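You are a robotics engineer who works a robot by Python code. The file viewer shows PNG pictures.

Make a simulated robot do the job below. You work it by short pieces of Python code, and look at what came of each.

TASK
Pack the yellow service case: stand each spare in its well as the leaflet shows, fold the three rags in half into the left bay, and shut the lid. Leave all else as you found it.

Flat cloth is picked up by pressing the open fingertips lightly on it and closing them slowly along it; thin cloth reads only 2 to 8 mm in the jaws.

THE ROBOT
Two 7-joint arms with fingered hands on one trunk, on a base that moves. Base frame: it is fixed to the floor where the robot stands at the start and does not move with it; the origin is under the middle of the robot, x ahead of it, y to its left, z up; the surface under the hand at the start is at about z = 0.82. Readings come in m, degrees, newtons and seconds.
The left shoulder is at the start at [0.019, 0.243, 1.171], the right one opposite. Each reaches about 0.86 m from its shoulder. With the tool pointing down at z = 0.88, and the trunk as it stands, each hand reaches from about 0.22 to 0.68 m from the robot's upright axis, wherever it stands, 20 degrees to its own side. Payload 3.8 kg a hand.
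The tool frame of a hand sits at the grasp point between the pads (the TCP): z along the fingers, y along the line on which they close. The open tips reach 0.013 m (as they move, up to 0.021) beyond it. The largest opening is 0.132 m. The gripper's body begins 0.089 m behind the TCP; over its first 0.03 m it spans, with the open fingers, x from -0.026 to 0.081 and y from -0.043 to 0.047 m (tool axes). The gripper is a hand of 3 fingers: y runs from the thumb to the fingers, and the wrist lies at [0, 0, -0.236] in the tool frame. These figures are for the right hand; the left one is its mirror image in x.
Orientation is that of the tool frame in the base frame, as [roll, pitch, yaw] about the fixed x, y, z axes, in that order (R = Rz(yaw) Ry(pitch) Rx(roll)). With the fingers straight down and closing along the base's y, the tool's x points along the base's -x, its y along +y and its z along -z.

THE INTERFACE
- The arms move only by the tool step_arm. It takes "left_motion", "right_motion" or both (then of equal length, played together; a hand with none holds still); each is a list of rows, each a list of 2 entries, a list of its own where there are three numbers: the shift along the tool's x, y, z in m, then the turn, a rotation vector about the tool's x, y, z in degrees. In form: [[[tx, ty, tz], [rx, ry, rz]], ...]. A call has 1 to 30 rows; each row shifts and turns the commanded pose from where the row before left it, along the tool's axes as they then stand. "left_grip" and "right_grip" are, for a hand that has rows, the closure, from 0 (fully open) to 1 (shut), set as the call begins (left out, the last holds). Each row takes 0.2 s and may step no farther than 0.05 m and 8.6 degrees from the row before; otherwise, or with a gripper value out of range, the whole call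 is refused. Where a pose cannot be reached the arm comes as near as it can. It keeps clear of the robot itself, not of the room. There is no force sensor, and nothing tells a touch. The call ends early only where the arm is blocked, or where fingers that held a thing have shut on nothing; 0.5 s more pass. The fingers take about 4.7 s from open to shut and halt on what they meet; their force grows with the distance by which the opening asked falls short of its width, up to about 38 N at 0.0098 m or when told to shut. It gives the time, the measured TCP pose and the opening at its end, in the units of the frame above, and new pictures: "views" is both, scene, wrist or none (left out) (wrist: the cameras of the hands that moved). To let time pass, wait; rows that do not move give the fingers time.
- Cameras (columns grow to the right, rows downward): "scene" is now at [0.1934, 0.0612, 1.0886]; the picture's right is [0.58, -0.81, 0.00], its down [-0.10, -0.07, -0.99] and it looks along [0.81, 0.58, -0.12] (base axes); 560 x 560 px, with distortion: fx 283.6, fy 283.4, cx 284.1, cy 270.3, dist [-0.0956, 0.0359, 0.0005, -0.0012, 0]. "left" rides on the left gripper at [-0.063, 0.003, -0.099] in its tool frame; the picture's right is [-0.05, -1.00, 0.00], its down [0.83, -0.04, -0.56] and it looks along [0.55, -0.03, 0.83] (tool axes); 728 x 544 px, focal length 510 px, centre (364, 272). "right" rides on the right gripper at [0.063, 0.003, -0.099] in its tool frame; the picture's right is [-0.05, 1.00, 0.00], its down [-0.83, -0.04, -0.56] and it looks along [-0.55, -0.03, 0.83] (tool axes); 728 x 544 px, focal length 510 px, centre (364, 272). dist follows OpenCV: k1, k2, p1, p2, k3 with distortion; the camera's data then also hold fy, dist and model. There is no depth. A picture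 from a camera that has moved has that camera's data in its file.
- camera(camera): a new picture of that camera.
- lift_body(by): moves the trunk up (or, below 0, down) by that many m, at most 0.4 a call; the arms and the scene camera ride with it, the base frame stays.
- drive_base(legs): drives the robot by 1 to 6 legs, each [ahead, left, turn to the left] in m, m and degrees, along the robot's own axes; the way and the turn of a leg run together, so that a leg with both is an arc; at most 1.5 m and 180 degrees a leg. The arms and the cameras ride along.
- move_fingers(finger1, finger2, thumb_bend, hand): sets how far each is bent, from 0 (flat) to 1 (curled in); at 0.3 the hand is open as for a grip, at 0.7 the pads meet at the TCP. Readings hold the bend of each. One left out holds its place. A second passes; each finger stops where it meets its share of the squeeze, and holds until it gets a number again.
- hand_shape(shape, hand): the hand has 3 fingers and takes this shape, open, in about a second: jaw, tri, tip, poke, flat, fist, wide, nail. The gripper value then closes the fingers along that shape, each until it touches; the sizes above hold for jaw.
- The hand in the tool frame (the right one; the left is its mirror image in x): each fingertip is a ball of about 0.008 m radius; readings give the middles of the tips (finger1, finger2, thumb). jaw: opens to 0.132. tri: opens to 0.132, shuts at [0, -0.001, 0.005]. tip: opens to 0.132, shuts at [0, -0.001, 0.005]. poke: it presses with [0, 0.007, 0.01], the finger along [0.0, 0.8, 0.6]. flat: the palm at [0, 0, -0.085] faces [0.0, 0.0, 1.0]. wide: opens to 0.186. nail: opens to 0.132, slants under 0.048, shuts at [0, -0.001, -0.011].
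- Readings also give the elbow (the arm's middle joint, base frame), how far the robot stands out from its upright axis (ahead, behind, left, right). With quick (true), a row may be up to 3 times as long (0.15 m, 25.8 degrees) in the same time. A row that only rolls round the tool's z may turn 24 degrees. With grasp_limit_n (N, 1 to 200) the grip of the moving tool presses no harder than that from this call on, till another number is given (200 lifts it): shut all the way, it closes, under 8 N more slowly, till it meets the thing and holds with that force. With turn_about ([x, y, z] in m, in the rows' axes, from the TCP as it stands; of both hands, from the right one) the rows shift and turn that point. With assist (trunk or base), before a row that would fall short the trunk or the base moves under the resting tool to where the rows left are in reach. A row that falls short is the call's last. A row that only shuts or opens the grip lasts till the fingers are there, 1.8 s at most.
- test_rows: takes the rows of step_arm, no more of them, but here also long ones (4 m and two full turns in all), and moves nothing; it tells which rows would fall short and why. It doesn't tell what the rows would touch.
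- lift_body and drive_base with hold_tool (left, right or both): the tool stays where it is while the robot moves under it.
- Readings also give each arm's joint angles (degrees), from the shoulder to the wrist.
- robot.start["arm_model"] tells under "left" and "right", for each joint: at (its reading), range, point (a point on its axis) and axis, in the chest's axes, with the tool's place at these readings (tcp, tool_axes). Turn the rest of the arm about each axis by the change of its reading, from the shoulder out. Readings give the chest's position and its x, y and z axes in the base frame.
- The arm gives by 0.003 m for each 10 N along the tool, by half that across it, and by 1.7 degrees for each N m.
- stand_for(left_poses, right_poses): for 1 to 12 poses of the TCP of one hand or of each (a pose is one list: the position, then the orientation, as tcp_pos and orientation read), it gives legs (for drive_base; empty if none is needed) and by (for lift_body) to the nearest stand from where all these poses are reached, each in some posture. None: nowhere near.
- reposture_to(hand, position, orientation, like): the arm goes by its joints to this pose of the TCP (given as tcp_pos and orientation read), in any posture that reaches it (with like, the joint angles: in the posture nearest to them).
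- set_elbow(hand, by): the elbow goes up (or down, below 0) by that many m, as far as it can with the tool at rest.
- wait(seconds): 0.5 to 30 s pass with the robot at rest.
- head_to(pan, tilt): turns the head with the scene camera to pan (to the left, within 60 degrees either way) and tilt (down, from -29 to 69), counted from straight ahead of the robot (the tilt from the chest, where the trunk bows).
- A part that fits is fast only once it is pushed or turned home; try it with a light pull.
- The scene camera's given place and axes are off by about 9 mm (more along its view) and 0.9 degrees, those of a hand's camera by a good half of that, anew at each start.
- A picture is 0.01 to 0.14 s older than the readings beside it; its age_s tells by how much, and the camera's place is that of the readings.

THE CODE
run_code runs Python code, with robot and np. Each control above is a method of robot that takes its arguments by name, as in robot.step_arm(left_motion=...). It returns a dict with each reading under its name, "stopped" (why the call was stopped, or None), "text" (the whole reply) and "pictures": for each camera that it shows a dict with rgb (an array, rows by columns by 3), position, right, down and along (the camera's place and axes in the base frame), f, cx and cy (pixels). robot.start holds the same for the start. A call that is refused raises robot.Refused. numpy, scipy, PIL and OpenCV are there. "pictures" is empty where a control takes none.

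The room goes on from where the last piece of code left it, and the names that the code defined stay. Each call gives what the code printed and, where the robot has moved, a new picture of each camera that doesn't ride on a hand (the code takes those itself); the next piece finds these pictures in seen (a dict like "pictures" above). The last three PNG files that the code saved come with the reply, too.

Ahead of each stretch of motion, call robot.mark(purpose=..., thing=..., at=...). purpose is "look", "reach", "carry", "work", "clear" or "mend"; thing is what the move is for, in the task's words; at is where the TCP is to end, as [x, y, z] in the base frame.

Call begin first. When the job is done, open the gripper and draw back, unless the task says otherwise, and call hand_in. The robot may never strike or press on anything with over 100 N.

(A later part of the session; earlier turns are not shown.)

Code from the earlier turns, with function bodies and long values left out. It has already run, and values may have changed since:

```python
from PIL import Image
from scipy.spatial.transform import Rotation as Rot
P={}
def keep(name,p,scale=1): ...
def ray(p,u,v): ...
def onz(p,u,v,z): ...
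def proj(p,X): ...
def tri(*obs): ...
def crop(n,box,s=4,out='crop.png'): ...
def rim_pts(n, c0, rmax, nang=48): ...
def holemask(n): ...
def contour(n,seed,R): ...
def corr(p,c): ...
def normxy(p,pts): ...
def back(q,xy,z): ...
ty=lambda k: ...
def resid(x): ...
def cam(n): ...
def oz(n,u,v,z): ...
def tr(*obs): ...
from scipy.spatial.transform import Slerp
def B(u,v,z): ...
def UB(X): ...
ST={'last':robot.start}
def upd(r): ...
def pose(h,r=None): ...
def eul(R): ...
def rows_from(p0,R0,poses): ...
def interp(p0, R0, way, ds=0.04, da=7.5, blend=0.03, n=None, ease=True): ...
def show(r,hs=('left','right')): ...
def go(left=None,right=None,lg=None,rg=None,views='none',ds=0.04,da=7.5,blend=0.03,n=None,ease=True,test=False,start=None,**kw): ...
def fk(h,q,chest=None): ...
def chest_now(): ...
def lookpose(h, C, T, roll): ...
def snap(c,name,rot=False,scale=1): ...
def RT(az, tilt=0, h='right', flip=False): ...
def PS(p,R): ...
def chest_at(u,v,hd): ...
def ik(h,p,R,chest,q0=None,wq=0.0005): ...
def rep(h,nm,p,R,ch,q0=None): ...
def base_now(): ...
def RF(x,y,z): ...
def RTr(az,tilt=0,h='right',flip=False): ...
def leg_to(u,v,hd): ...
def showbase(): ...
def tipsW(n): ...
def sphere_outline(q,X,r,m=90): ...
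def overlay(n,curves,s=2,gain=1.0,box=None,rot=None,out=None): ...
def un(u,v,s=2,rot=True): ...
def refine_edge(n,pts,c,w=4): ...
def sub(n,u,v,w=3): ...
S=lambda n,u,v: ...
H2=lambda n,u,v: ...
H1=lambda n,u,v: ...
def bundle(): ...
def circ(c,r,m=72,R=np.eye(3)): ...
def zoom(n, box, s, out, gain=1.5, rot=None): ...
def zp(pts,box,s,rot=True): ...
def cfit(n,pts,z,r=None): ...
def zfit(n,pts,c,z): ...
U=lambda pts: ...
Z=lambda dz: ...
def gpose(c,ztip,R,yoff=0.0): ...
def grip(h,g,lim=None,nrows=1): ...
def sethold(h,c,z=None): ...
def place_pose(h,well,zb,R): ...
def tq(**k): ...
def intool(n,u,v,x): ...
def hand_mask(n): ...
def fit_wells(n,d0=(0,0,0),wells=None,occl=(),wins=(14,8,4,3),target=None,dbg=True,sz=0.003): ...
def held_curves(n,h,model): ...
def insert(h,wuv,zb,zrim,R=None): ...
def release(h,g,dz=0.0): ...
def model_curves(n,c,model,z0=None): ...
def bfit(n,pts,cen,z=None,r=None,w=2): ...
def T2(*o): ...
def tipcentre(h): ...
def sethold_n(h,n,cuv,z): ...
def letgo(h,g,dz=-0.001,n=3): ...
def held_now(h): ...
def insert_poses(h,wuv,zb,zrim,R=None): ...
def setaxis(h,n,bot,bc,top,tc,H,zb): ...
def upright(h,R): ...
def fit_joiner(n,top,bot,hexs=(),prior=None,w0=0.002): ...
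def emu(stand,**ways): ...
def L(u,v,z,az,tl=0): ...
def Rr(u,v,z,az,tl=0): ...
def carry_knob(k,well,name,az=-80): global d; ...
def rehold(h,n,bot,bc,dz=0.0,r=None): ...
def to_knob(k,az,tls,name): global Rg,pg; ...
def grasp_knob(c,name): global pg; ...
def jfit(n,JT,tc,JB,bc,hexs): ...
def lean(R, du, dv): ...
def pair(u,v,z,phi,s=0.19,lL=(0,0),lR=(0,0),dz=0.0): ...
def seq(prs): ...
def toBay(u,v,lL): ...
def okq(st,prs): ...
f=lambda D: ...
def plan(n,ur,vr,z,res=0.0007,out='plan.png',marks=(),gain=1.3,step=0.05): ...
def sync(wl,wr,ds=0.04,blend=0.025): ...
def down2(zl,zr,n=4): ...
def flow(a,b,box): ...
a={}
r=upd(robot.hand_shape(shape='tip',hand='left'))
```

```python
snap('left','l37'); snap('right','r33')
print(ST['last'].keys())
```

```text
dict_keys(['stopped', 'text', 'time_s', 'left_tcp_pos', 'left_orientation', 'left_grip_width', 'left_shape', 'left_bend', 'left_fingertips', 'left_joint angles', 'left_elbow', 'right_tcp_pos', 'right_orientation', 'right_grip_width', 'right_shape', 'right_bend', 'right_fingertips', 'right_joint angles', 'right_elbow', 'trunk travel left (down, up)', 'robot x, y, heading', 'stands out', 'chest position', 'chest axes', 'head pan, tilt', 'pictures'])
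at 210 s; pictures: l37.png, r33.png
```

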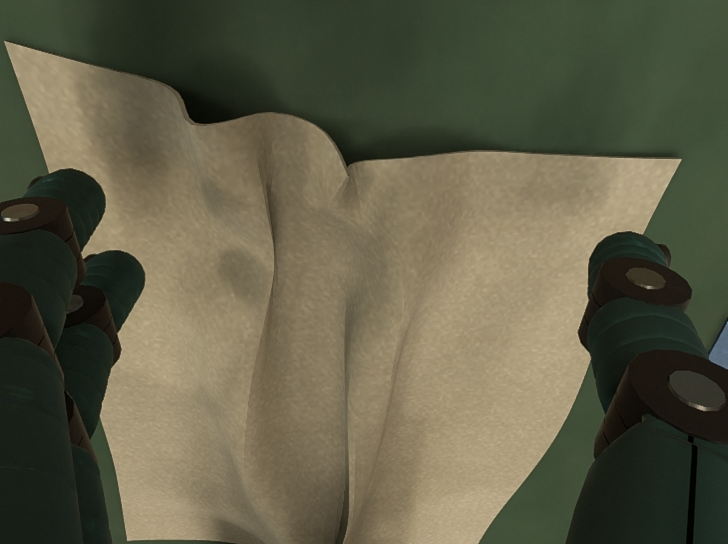

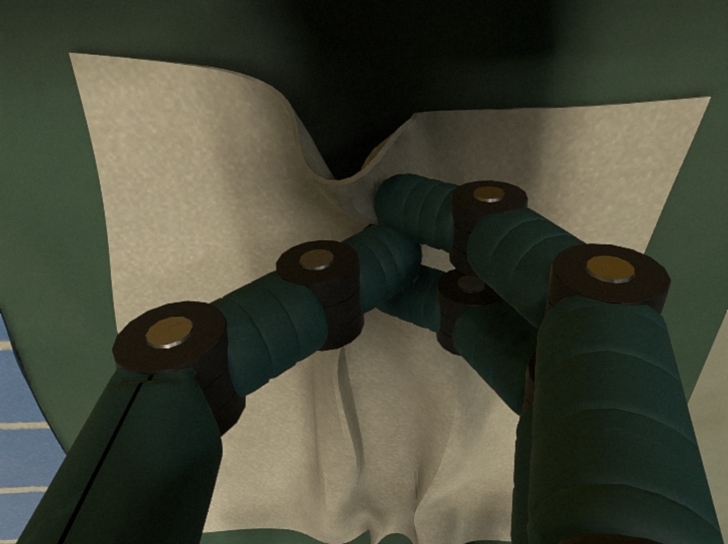

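```python
snap('scene','s12',scale=2)
print(ST['last']['left_fingertips'],ST['last']['right_fingertips'],ST['last']['left_bend'],ST['last']['right_bend'])
plan('l37',(0.2,0.45),(0.52,0.74),0.823,res=0.0003,out='plan.png',step=0.02)
print([k for k in P.keys()][-12:])
for k in ('l33','l34','l35','l36','l37'):
    if k in P: print(k,UB(cam(k)['position']))
```

```text
[[-0.0122, 0.0703, 0.0073], [0.0121, 0.0675, 0.0064], [-0.0002, -0.0732, 0.0048]] [[0.0115, 0.0148, 0.0041], [-0.0122, 0.013, 0.0031], [-0.0005, 0.0104, -0.0021]] [0.32, 0.33, 0.32] [0.66, 0.69, 0.77]
['r29', 'l33', 'r30', 'l34', 'r31', 'l35', 'r32', 's11', 'l36', 'l37', 'r33', 's12']
l33 [0.3254 0.7368 0.9365]
l34 [0.3247 0.7363 0.9348]
l35 [0.3242 0.7374 0.9689]
l36 [0.3245 0.7372 0.9687]
l37 [0.3245 0.7372 0.9687]
at 210 s; pictures: s12.png, plan.png
```

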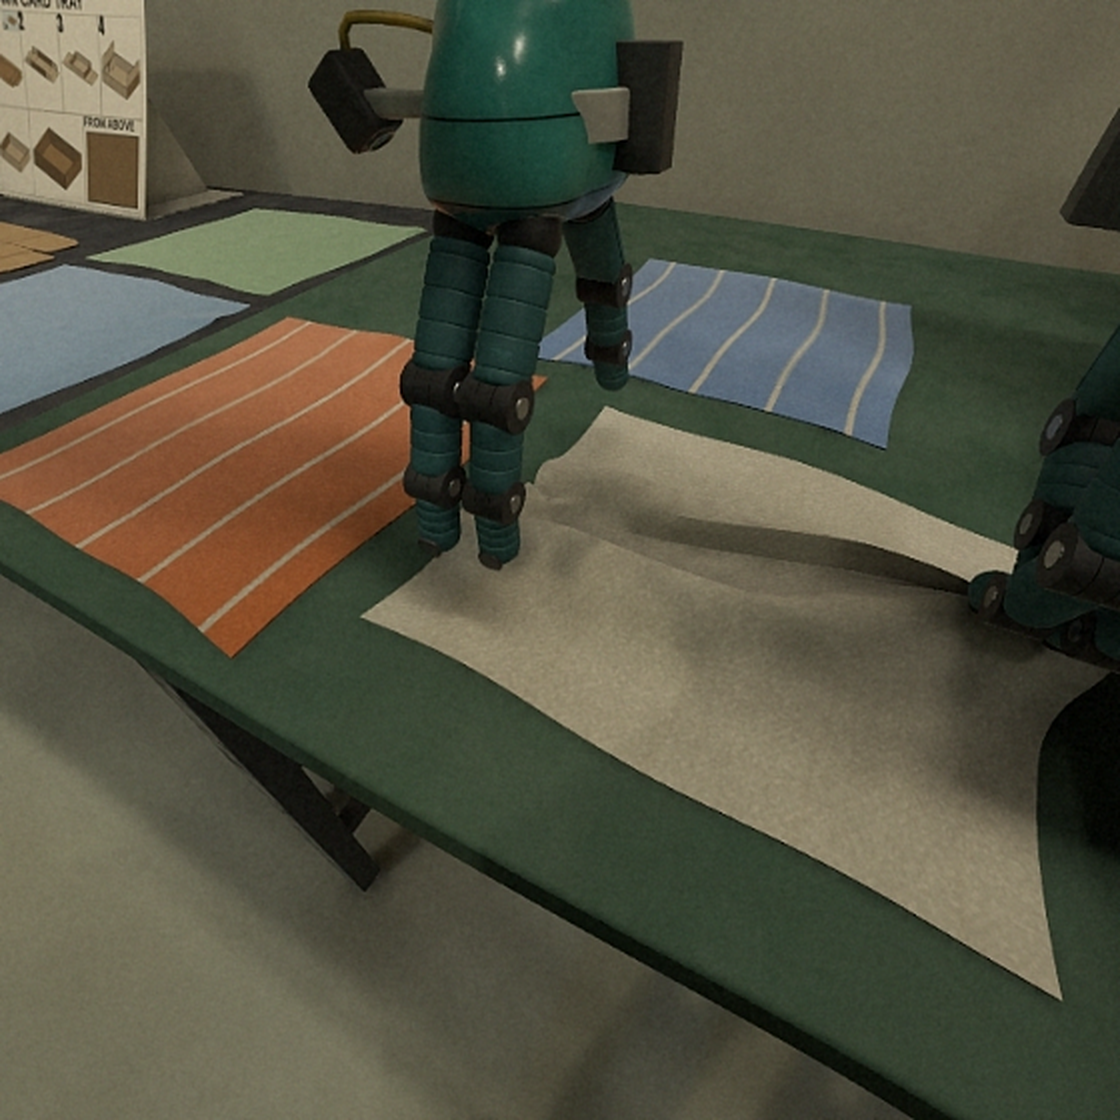

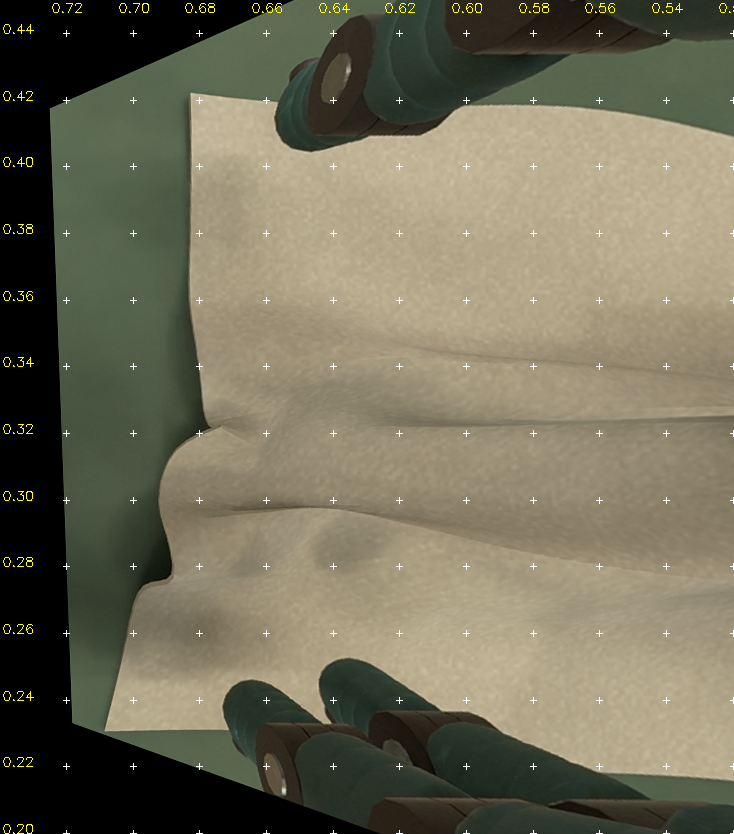

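```python
for k in ('l33','l34','l35','r30','r31','r32'):
    s=P[k]['state']; h='left' if k[0]=='l' else 'right'
    print(k,s['time_s'],UB(np.array(s[h+'_tcp_pos'])),s[h+'_grip_width'],s[h+'_fingertips'],s[h+'_bend'])
ims=[np.ascontiguousarray(P[k]['rgb'][::-1,::-1]) for k in ('l33','l34','r30','r31')]
im=np.vstack([np.hstack(ims[:2]),np.hstack(ims[2:])]); im=(255*(im/255.)**(1/1.5)).astype(np.uint8)
Image.fromarray(im).save('cmp.png')
```

```text
l33 204.0 [0.3227 0.6675 0.8331] 0.0499 [[-0.0117, 0.0326, 0.0056], [0.0115, 0.0324, 0.0055], [0.0, -0.0337, 0.0038]] [0.55, 0.55, 0.55]
l34 208.3 [0.3226 0.6669 0.8315] 0.0013 [[-0.0122, 0.0134, 0.003], [0.0114, 0.0107, 0.0027], [0.0003, 0.0082, -0.0009]] [0.68, 0.7, 0.7]
l35 209.6 [0.3222 0.6681 0.8655] 0.001 [[-0.0119, 0.0082, 0.0022], [0.0122, 0.0082, 0.0016], [-0.0006, 0.0086, -0.0036]] [0.71, 0.71, 0.73]
r30 204.0 [0.3199 0.4787 0.8367] 0.0497 [[0.012, 0.033, 0.0051], [-0.0115, 0.0333, 0.0055], [-0.0001, -0.0334, 0.0045]] [0.55, 0.55, 0.55]
r31 208.3 [0.3211 0.4788 0.8369] 0.0036 [[0.0119, 0.0166, 0.0042], [-0.012, 0.0171, 0.0046], [-0.0002, 0.0084, -0.0014]] [0.65, 0.65, 0.75]
r32 209.6 [0.3205 0.4787 0.87  ] 0.0021 [[0.0115, 0.0148, 0.0041], [-0.0122, 0.013, 0.0031], [-0.0005, 0.0104, -0.0021]] [0.66, 0.69, 0.77]
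at 210 s; pictures: cmp.png
```

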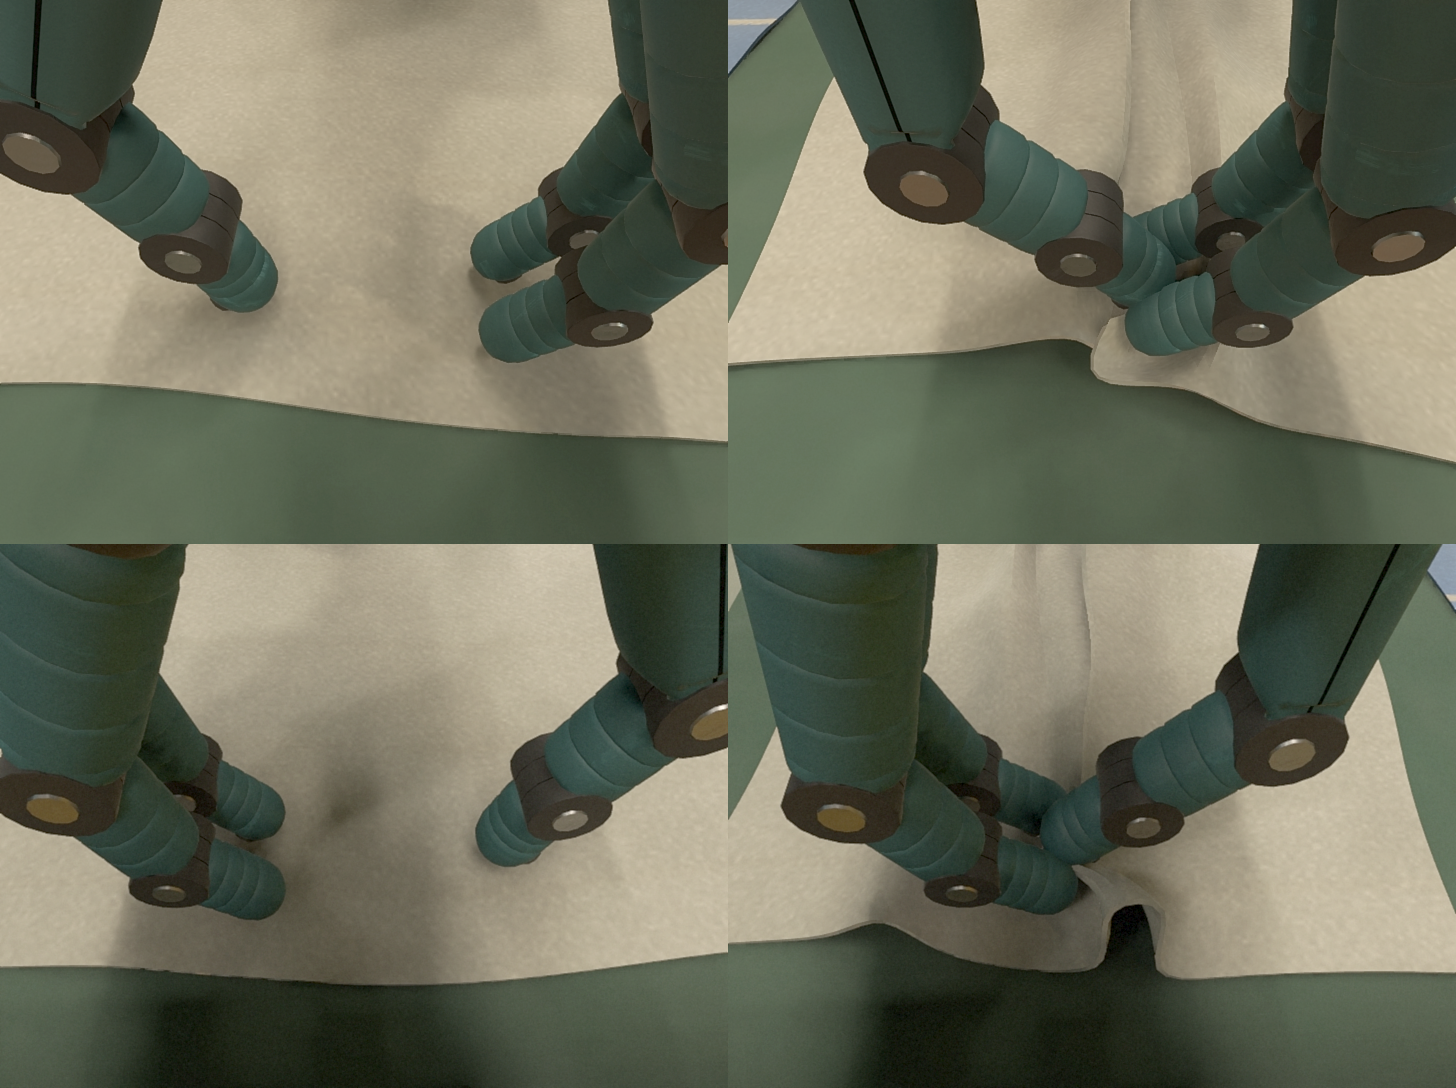

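```python
RLc=lean(RT(-90,0,'left'),1.0,0)   # top toward +u: thumb (far side) a little lower
print(RLc[:,1],UB(RLc[:,1]), 'thumb dz',(RLc@np.array([0,-0.045,0]))[2])
robot.mark(purpose='mend',thing='white rag',at=B(0.312,0.668,0.832).tolist())
p,R=pose('left')
zs=[0.864,0.862,0.860,0.858,0.856,0.853,0.850,0.846,0.842,0.838,0.835,0.8335,0.8325]
ps=[]
for i,z in enumerate(zs):
    t=min(1,(i+1)/8); ps.append((B(0.322+(0.312-0.322)*t,0.668,z),Slerp([0,1],Rot.from_matrix([R,RLc]))(t).as_matrix()))
r=upd(robot.step_arm(left_motion=rows_from(p,R,ps),left_grip=1-0.08/0.132)); show(r,('left',)); print(r['left_fingertips'],r['left_grip_width'])
snap('left','l38',rot=True)
```

```text
[-0.9697 -0.2436  0.0175] [-0.9998 -0.      0.0175] thumb dz -0.0007853582896777581
t 213.3 stopped None base [-0.1776, 0.4933, 11.8]
  left uvz [0.3126 0.6679 0.8331] z_t [-0.019 -0.002 -1.   ] x_t [ 0.002 -1.     0.002] w 0.0785 q [62.6, 55.1, -62.0, 120.8, -108.5, 90.2, 78.1] elb [0.228 0.953 1.079]
[[-0.0113, 0.0477, 0.0047], [0.0115, 0.0486, 0.0057], [-0.0003, -0.0485, 0.0048]] 0.0785
at 213 s; pictures: scene, l38.png
```

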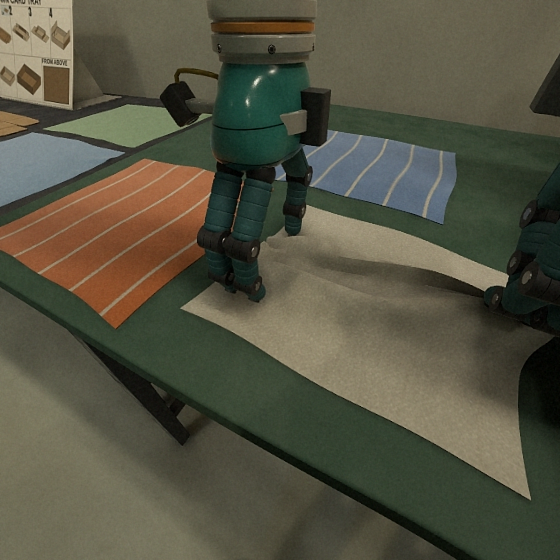

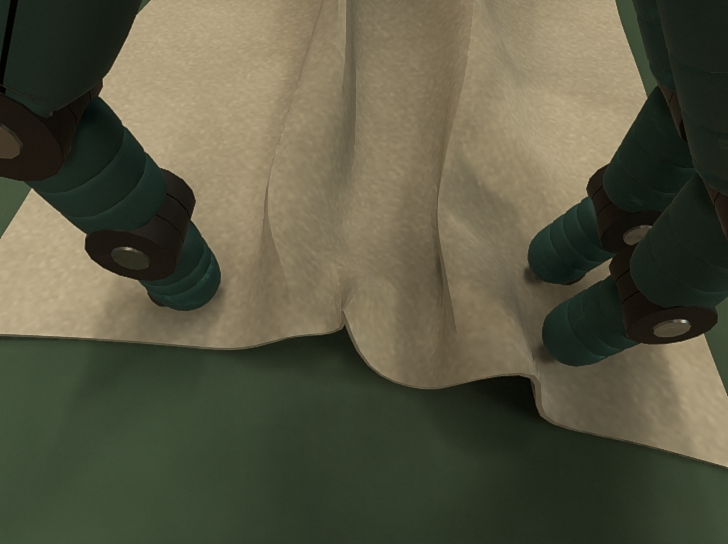

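```python
r=upd(robot.step_arm(left_motion=[[[0,0,0.0004],[0,0,0]]]+[[[0,0,0],[0,0,0]]]*7,left_grip=0.02)); show(r,('left',)); print(r['left_fingertips'],r['left_grip_width'])
snap('left','l39',rot=True)
plan('l39',(0.2,0.45),(0.52,0.74),0.821,res=0.0003,out='plan.png',step=0.02)
```

```text
t 215.8 stopped None base [-0.1776, 0.4933, 11.8]
  left uvz [0.3129 0.6679 0.8326] z_t [-0.016 -0.002 -1.   ] x_t [ 0.002 -1.     0.002] w 0.1297 q [62.6, 55.2, -62.1, 120.9, -108.8, 90.1, 78.2] elb [0.228 0.953 1.079]
[[-0.0125, 0.0736, 0.005], [0.012, 0.0726, 0.0054], [-0.0001, -0.0736, 0.0034]] 0.1297
at 216 s; pictures: scene, l39.png, plan.png
```

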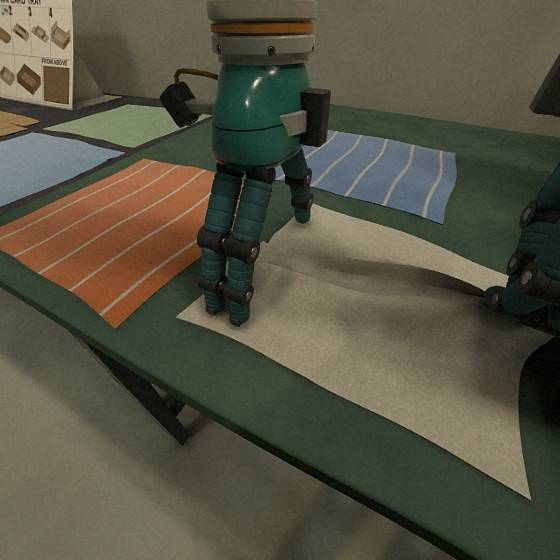

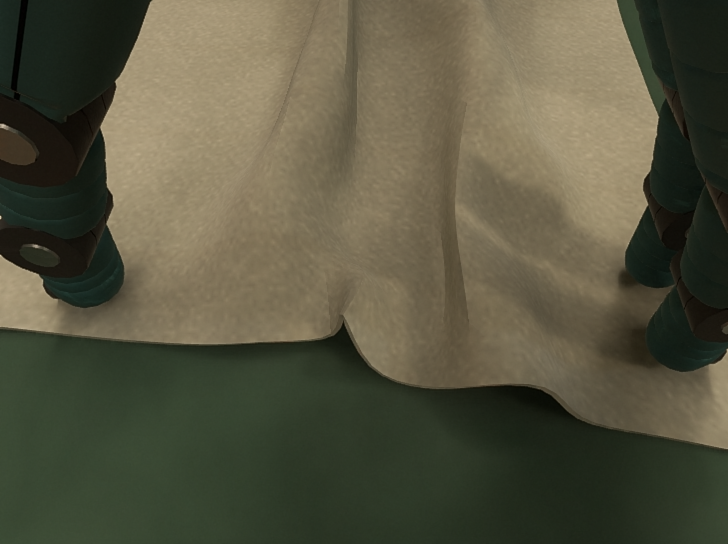

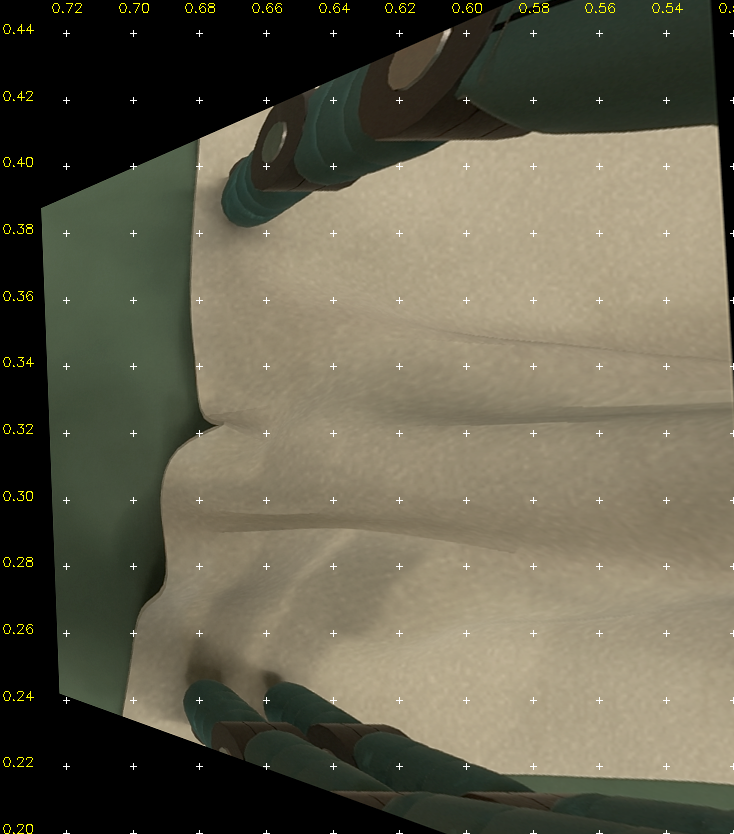

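```python
RLc=lean(RT(-90,0,'left'),1.8,0)
robot.mark(purpose='reach',thing='white rag',at=B(0.316,0.662,0.831).tolist())
p,R=pose('left')
zs=[0.839,0.845,0.849,0.851,0.852,0.852,0.852,0.852,0.851,0.850,0.848,0.846,0.843,0.840,0.837,0.834,0.832,0.831]
ps=[]
for i,z in enumerate(zs):
    t=min(1,max(0,(i-1)/9)); ps.append((B(0.3129+(0.316-0.3129)*t,0.668-0.006*t,z),Slerp([0,1],Rot.from_matrix([R,RLc]))(t).as_matrix()))
rows=rows_from(p,R,ps)
r=upd(robot.step_arm(left_motion=rows[:1]))
r=upd(robot.step_arm(left_motion=rows[1:],left_grip=1-0.047/0.132)); show(r,('left',)); print(r['left_fingertips'],r['left_grip_width'])
snap('left','l40',rot=True)
```

```text
t 220.0 stopped None base [-0.1776, 0.4934, 11.8]
  left uvz [0.3164 0.6615 0.833 ] z_t [-0.028  0.003 -1.   ] x_t [ 0.002 -1.    -0.003] w 0.0463 q [64.2, 53.9, -63.1, 119.1, -107.6, 90.1, 78.2] elb [0.235 0.947 1.081]
[[-0.0117, 0.0323, 0.0045], [0.0118, 0.0306, 0.005], [0.0002, -0.0323, 0.0039]] 0.0463
at 220 s; pictures: scene, l40.png
```

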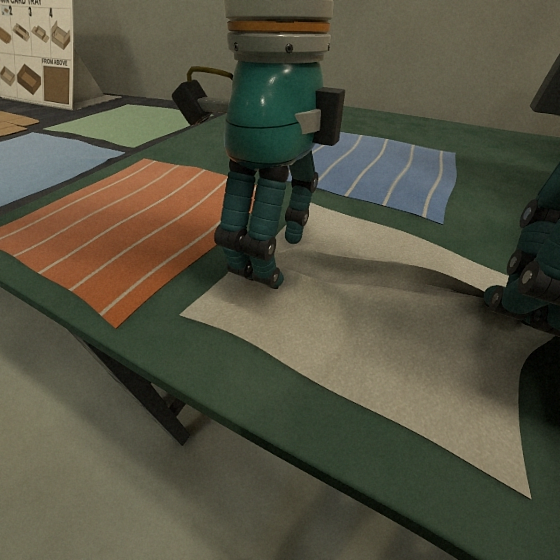

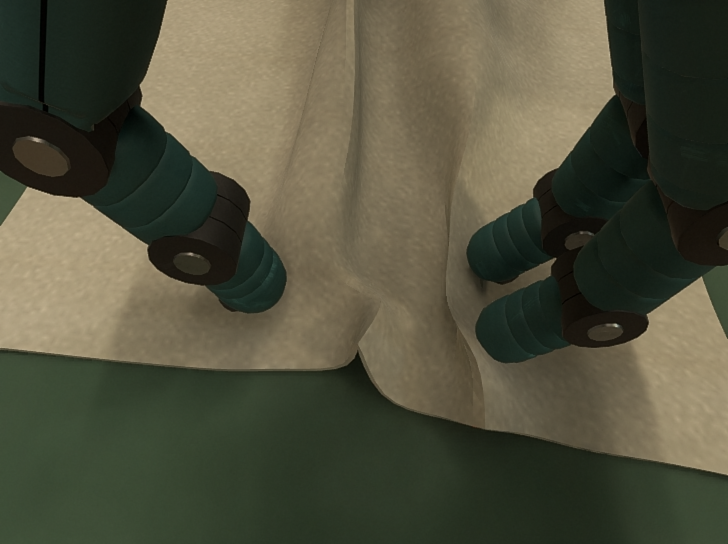

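```python
robot.mark(purpose='work',thing='white rag',at=B(0.316,0.662,0.832).tolist())
r=upd(robot.step_arm(left_motion=[[[0,0,0],[0,0,0]]]*12,left_grip=1.0,grasp_limit_n=7)); show(r,('left',)); print(r['left_fingertips'],r['left_grip_width'],r['left_bend'])
snap('left','l41',rot=True)
```

```text
t 225.6 stopped None base [-0.1776, 0.4933, 11.8]
  left uvz [0.3151 0.6614 0.8321] z_t [-0.035  0.003 -0.999] x_t [ 0.002 -1.    -0.003] w 0.0112 q [64.2, 53.8, -63.2, 119.0, -107.4, 90.2, 78.2] elb [0.234 0.945 1.08 ]
[[-0.0122, 0.0199, 0.0056], [0.0119, 0.0229, 0.0037], [-0.0001, -0.001, 0.0021]] 0.0112 [0.63, 0.61, 0.7]
at 226 s; pictures: scene, l41.png
```

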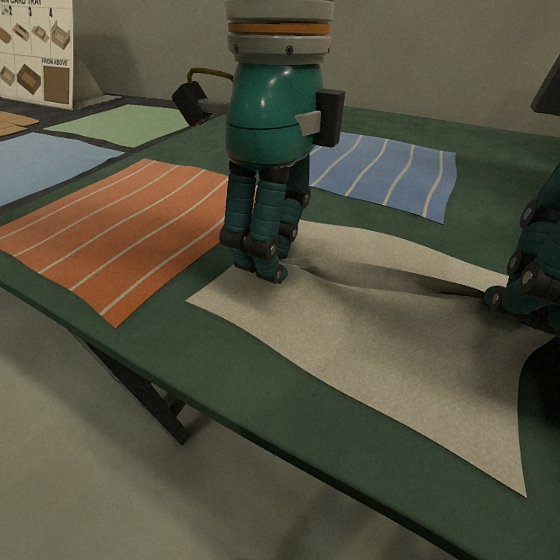

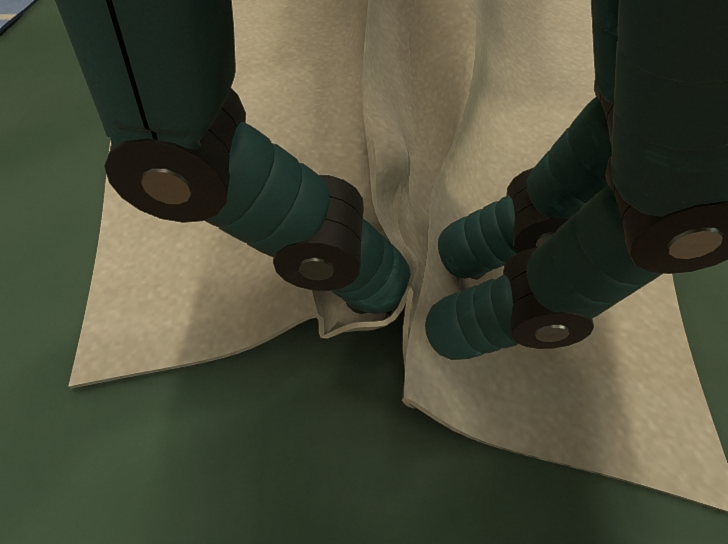

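```python
r=upd(robot.step_arm(left_motion=[[[0,0,-0.001],[0,0,0]]]*2+[[[0,0,0],[0,0,0]]]*4,left_grip=1.0,grasp_limit_n=12)); show(r,('left',)); print(r['left_fingertips'],r['left_grip_width'],r['left_bend'])
snap('left','l42',rot=True)
```

```text
t 226.9 stopped None base [-0.1776, 0.4933, 11.8]
  left uvz [0.3152 0.6611 0.8333] z_t [-0.035  0.003 -0.999] x_t [ 0.002 -1.    -0.003] w 0.0088 q [64.3, 53.9, -63.1, 119.2, -107.3, 90.3, 78.3] elb [0.236 0.946 1.081]
[[-0.012, 0.0191, 0.0053], [0.0123, 0.0213, 0.0037], [0.0003, 0.0012, 0.0011]] 0.0088 [0.64, 0.63, 0.7]
at 227 s; pictures: scene, l42.png
```

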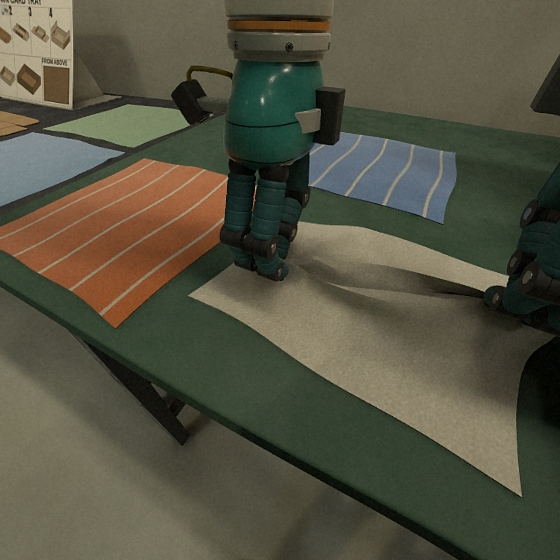

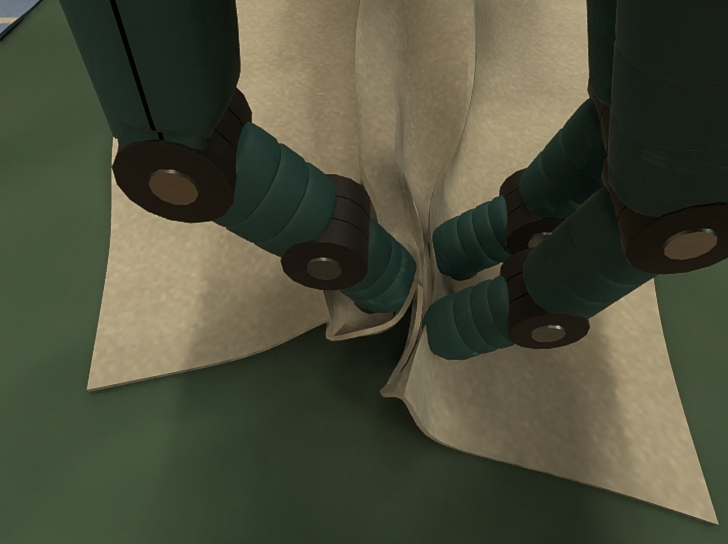

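```python
robot.mark(purpose='work',thing='white rag',at=B(0.317,0.662,0.868).tolist())
p,R=pose('left')
ps=[(p+Z(d),R) for d in (0.002,0.006,0.012,0.02,0.028,0.034)]
r=upd(robot.step_arm(left_motion=rows_from(p,R,ps))); show(r,('left',)); print(r['left_fingertips'],r['left_grip_width'],r['right_fingertips'],r['right_grip_width'])
snap('left','l43',rot=True); snap('right','r34',rot=True)
```

```text
t 228.5 stopped None base [-0.1776, 0.4933, 11.8]
  left uvz [0.316  0.6617 0.8668] z_t [-0.031  0.003 -1.   ] x_t [ 0.002 -1.    -0.003] w 0.0078 q [66.9, 55.3, -60.4, 121.2, -103.1, 93.0, 79.4] elb [0.239 0.948 1.097]
[[-0.0121, 0.0175, 0.0052], [0.0123, 0.0213, 0.0037], [-0.0005, 0.0011, 0.0017]] 0.0078 [[0.0115, 0.0148, 0.0041], [-0.0122, 0.013, 0.0031], [-0.0005, 0.0104, -0.0021]] 0.0021
at 229 s; pictures: scene, l43.png, r34.png
```

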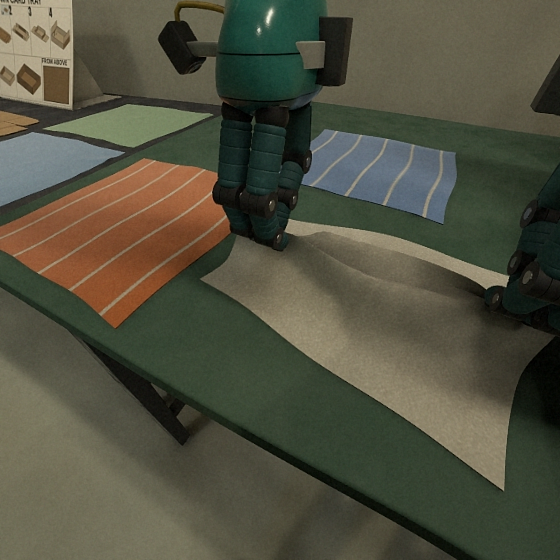

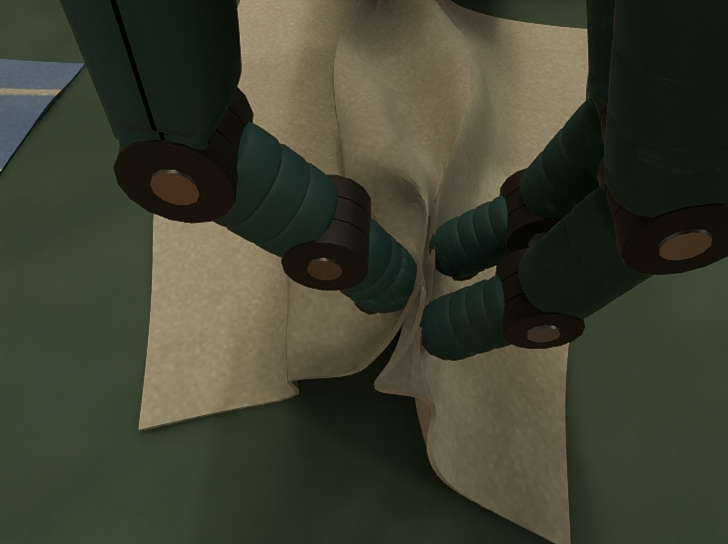

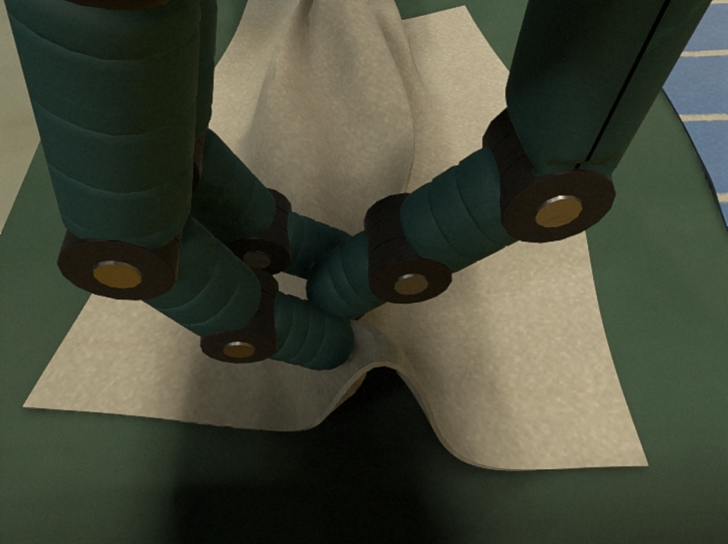

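```python
pL,RL=pose('left'); pR,RR=pose('right')
print(UB(pL),UB(pR))
robot.mark(purpose='work',thing='white rag',at=B(0.32,0.662,0.975).tolist())
r=go(left=[(B(0.319,0.663,0.972),RL)],right=[(B(0.3205,0.4787,0.975),RR)],ds=0.018)
print(r['left_grip_width'],r['right_grip_width'],r['right_fingertips'])
snap('left','l44',rot=True); snap('right','r35',rot=True); snap('scene','s13',scale=2)
```

```text
[0.316  0.6617 0.8668] [0.3204 0.4787 0.8695]
t 230.5 stopped None base [-0.1776, 0.4933, 11.8]
  left uvz [0.3183 0.6635 0.9716] z_t [-0.031  0.005 -0.999] x_t [ 0.002 -1.    -0.005] w 0.0078 q [76.7, 58.3, -52.4, 122.6, -88.4, 101.3, 81.6] elb [0.252 0.947 1.152]
  right uvz [0.3208 0.4787 0.9753] z_t [ 0.002  0.003 -1.   ] x_t [-0.    -1.    -0.003] w 0.0021 q [89.2, 38.6, -62.0, 111.5, 88.9, -98.8, -91.8] elb [0.281 0.185 1.166]
0.0078 0.0021 [[0.0115, 0.0148, 0.0041], [-0.0122, 0.013, 0.0031], [-0.0005, 0.0104, -0.0021]]
at 232 s; pictures: scene, l44.png, r35.png, s13.png
```

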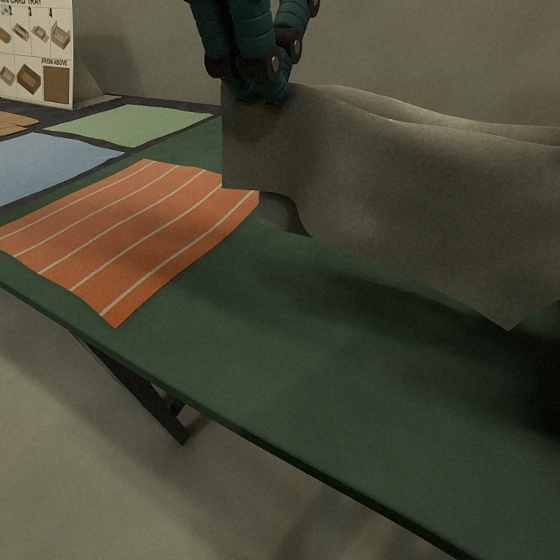

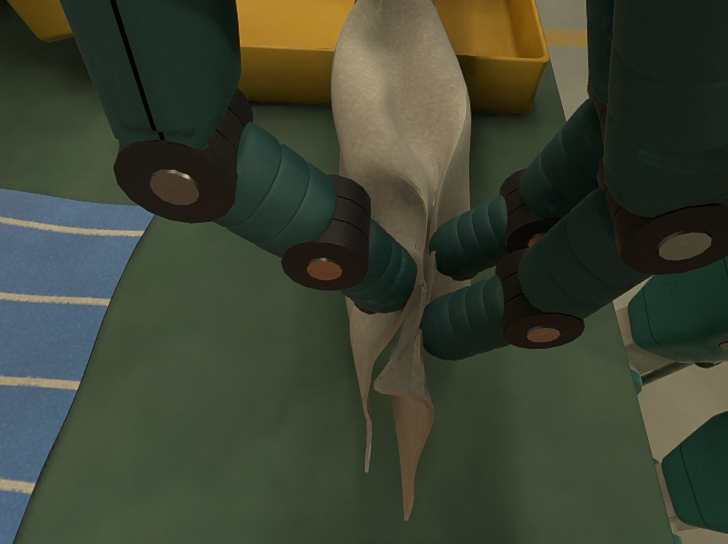

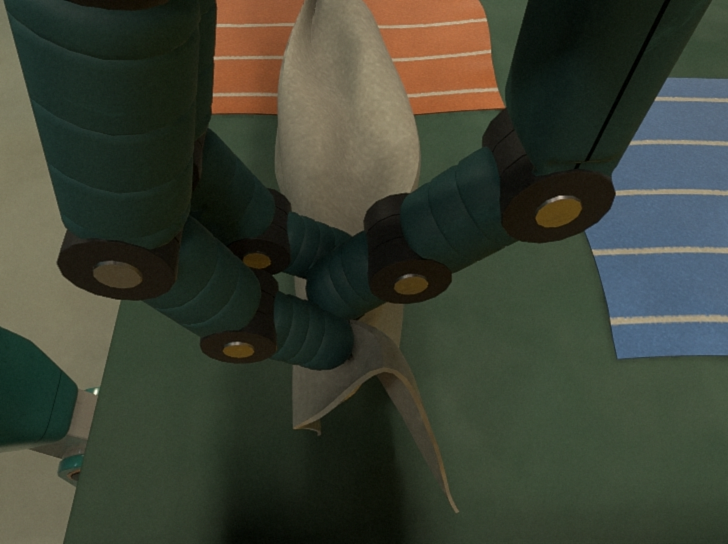

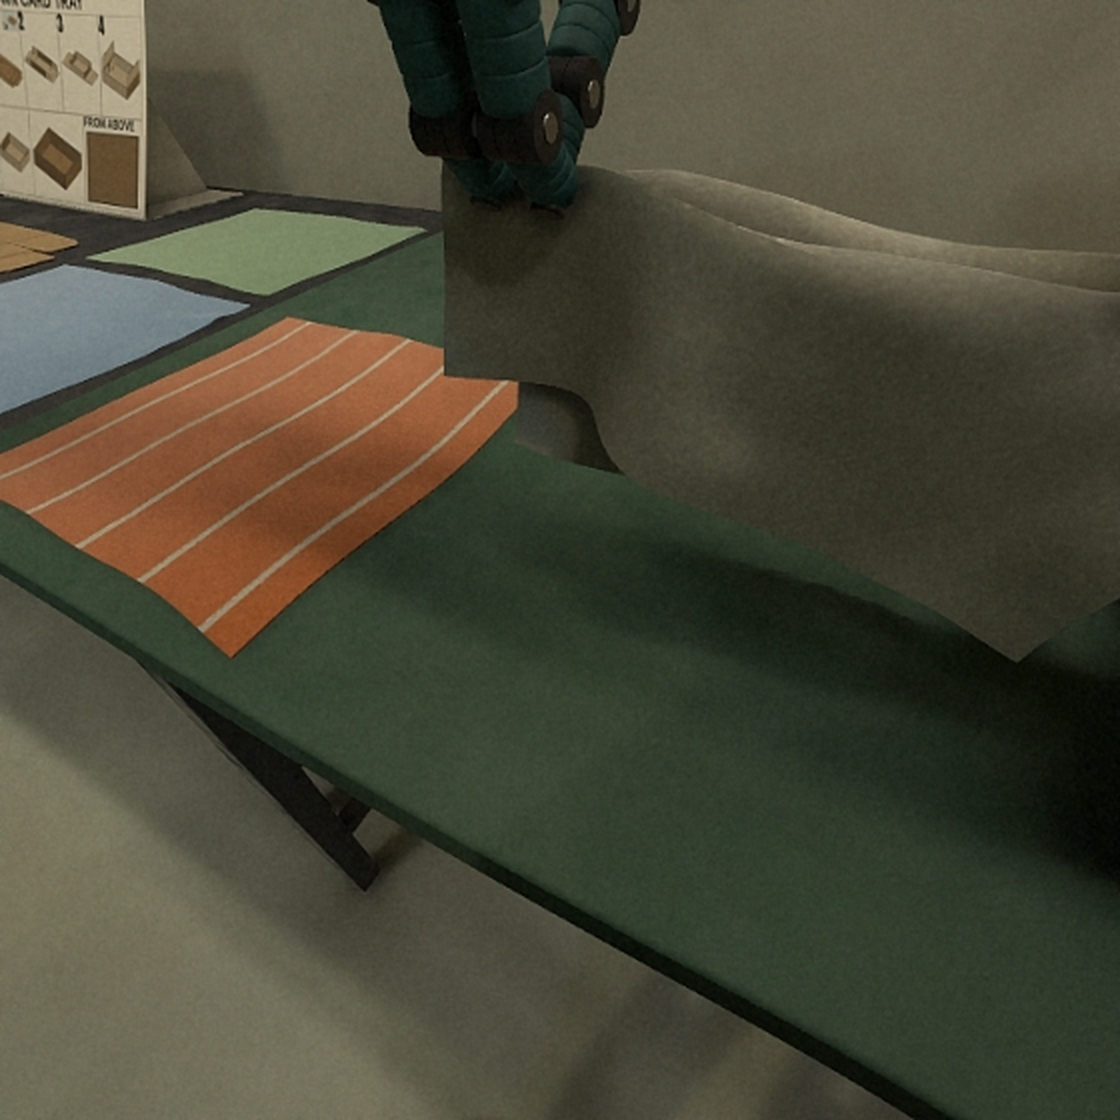

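```python
def T(*o):
    X,e=tr(*o); return UB(X),e
print('nearL',T(('s13',222.5,187.5),('l44',*un(408,520,1))))
print('farL',T(('s13',258,220),('l44',*un(368,472,1))))
print('nearR',T(('s13',508.5,330),('r35',*un(320,434,1))))
print('nearR',T(('s13',508.5,330),('r35',*un(293,428,1))))
```

```text
nearL (array([0.3057, 0.7061, 0.8943]), [0.0008, 0.0008])
farL (array([0.3187, 0.6837, 0.8609]), [0.0019, 0.0019])
nearR (array([0.2962, 0.4784, 0.8526]), [0.0009, 0.0009])
nearR (array([0.2863, 0.4813, 0.8604]), [0.0015, 0.0015])
at 232 s; pictures: none, as the robot has not moved
```

```python
S=0.184
def bayway(lL=(-14,12),lR=(0,0),uc=0.357,s=S,vend=0.268,zend=0.868,z0=0.975):
    h=lambda l,k:(l[0]*k,l[1]*k)
    A=[pair(0.338,0.535,z0,45,s,h(lL,.5),h(lR,.5),0.004),pair(0.348,0.47,z0,0,s,lL,lR,0.004),pair(0.350,0.385,0.965,0,s,lL,lR,0.004)]
    Bw=[pair(uc,0.33,0.935,0,s,lL,lR,0.004),pair(uc,0.29,0.895,0,s,lL,lR,0.004),pair(uc,vend,zend,0,s,lL,lR,0.004)]
    return A,Bw
for lL,lR in (((-14,12),(0,0)),((-14,12),(-5,0)),((-14,5),(-5,0)),((-14,0),(-5,0)),((-12,8),(-4,0))):
    A,Bw=bayway(lL,lR)
    print(lL,lR,tq(**seq(A+Bw),ds=0.04))
```

```text
(-14, 12) (0, 0) (True, 'every row is in reach')
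(-14, 12) (-5, 0) (True, 'every row is in reach')
(-14, 5) (-5, 0) (True, 'every row is in reach')
(-14, 0) (-5, 0) (False, 'left hand would fall short: row 19 (row 19: the arm is stretched; short by 0.019 m and 0.0 degrees; the last pose is in reach with the trunk moved by -0.1 m; with assist ')
(-12, 8) (-4, 0) (True, 'every row is in reach')
at 232 s; pictures: scene
```

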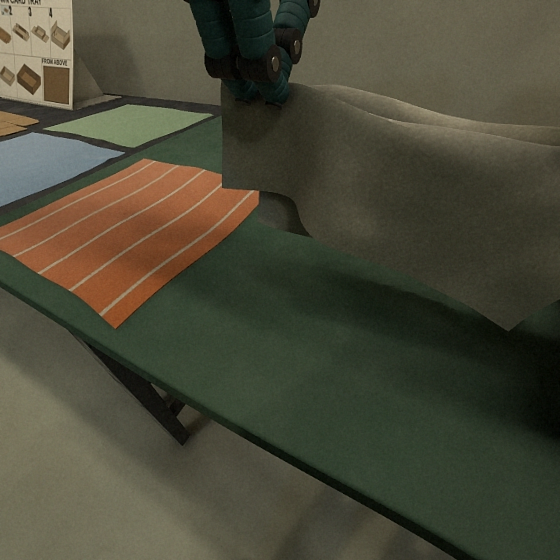

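```python
from scipy.ndimage import uniform_filter1d
def pairpath(keys,ds=0.03,da=6.5,blend=10,ease=True):
    # keys: (u,v,z,phi,s,lLu,lLv,lRu,lRv,dz); returns synchronous poses for both hands
    K=np.array(keys,float); mk=lambda k:pair(k[0],k[1],k[2],k[3],k[4],k[5:7],k[7:9],k[9])
    def cost(a,b):
        A,Bq=mk(a),mk(b)
        return max(max(np.linalg.norm(A[i][0]-Bq[i][0])/ds,np.degrees(Rot.from_matrix(A[i][1].T@Bq[i][1]).magnitude())/da) for i in (0,1))
    D=[]
    for a,b in zip(K[:-1],K[1:]):
        m=max(2,int(np.ceil(cost(a,b)*10))); D.append(a+(np.arange(m)/m)[:,None]*(b-a))
    D=np.vstack(D+[K[-1][None]]); D2=D.copy()
    for i in range(len(D)):
        k=min(blend,i,len(D)-1-i); D2[i]=D[i-k:i+k+1].mean(0)
    c=np.r_[0,np.cumsum([cost(a,b)+1e-9 for a,b in zip(D2[:-1],D2[1:])])]
    m=max(1,int(np.ceil(c[-1]+(1 if ease else 0)))); w=np.ones(m)
    if ease and m>=3: w[0]=w[-1]=0.5
    sg=np.cumsum(w)/w.sum()*c[-1]
    return [mk(np.array([np.interp(s_,c,D2[:,j]) for j in range(10)])) for s_ in sg]
def gopair(keys,test=False,lg=None,rg=None,**kw):
    ps=pairpath(keys,**kw); k=np.array(keys[0],float); p0=pair(k[0],k[1],k[2],k[3],k[4],k[5:7],k[7:9],k[9]); rows={}
    for i,h in enumerate(('left','right')):
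        p,R=pose(h); dp=p-p0[i][0]; dR=Rot.from_matrix(R@p0[i][1].T).as_rotvec(); n=len(ps); m=min(n,8)
        assert np.linalg.norm(dp)<0.02 and np.linalg.norm(dR)<0.1,(h,dp,dR)
        rows[h]=rows_from(p,R,[(q[i][0]+dp*max(0,1-(j+1)/m),Rot.from_rotvec(dR*max(0,1-(j+1)/m)).as_matrix()@q[i][1]) for j,q in enumerate(ps)])
    if test:
        r=robot.test_rows(left_motion=rows['left'][:30],right_motion=rows['right'][:30]); print(len(ps),'rows',r['text'][:500]); return r
    for i in range(0,len(ps),30):
        a=dict(left_motion=rows['left'][i:i+30],right_motion=rows['right'][i:i+30])
        if lg is not None: a['left_grip']=lg
        if rg is not None: a['right_grip']=rg
        r=upd(robot.step_arm(**a))
        if r['stopped']: print(r['text'][:600]); break
    show(r); return r
def K(u,v,z,phi,k=0.0,s=None,dz=0.004): return (u,v,z,phi,s or S,-14*k,8*k,-4*k,0,dz)
keysA=[K(0.3195,0.571,0.9666,90),K(0.335,0.54,0.975,45,0.5),K(0.348,0.47,0.977,0,1),K(0.352,0.375,0.965,0,1)]
t=gopair(keysA,test=True)
if 'every row' in t['text']:
    robot.mark(purpose='carry',thing='white rag',at=B(0.444,0.375,0.97).tolist())
    r=gopair(keysA)
    r=upd(robot.head_to(pan=-30,tilt=50))
    print(r['left_grip_width'],r['right_grip_width'],r['right_fingertips'])
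    snap('left','l45',rot=True); snap('right','r36',rot=True); snap('scene','s14',scale=2)
```

```text
19 rows every row is in reach
left fingertips at the last pose, as now bent (base frame): [[0.346, 0.491, 0.966], [0.323, 0.488, 0.961], [0.338, 0.472, 0.969]]
right fingertips at the last pose, as now bent (base frame): [[0.146, 0.438, 0.969], [0.17, 0.441, 0.972], [0.158, 0.436, 0.976]]
t 236.1 stopped None base [-0.1776, 0.4934, 11.8]
  left uvz [0.4418 0.3747 0.9708] z_t [ 0.24  -0.142 -0.96 ] x_t [-0.971 -0.017 -0.24 ] w 0.0078 q [97.0, 15.9, -65.6, 76.1, -108.3, 86.0, -9.3] elb [0.31  0.696 1.168]
  right uvz [0.2597 0.3751 0.9739] z_t [ 0.063  0.002 -0.998] x_t [-0.998 -0.005 -0.063] w 0.0005 q [84.4, 60.4, -60.6, 136.2, 90.6, -94.1, 1.1] elb [0.224 0.077 1.186]
0.0078 0.0005 [[0.0116, 0.0069, 0.0021], [-0.012, 0.0108, 0.0027], [-0.0005, 0.0104, -0.0021]]
at 239 s; pictures: scene, l45.png, r36.png, s14.png
```

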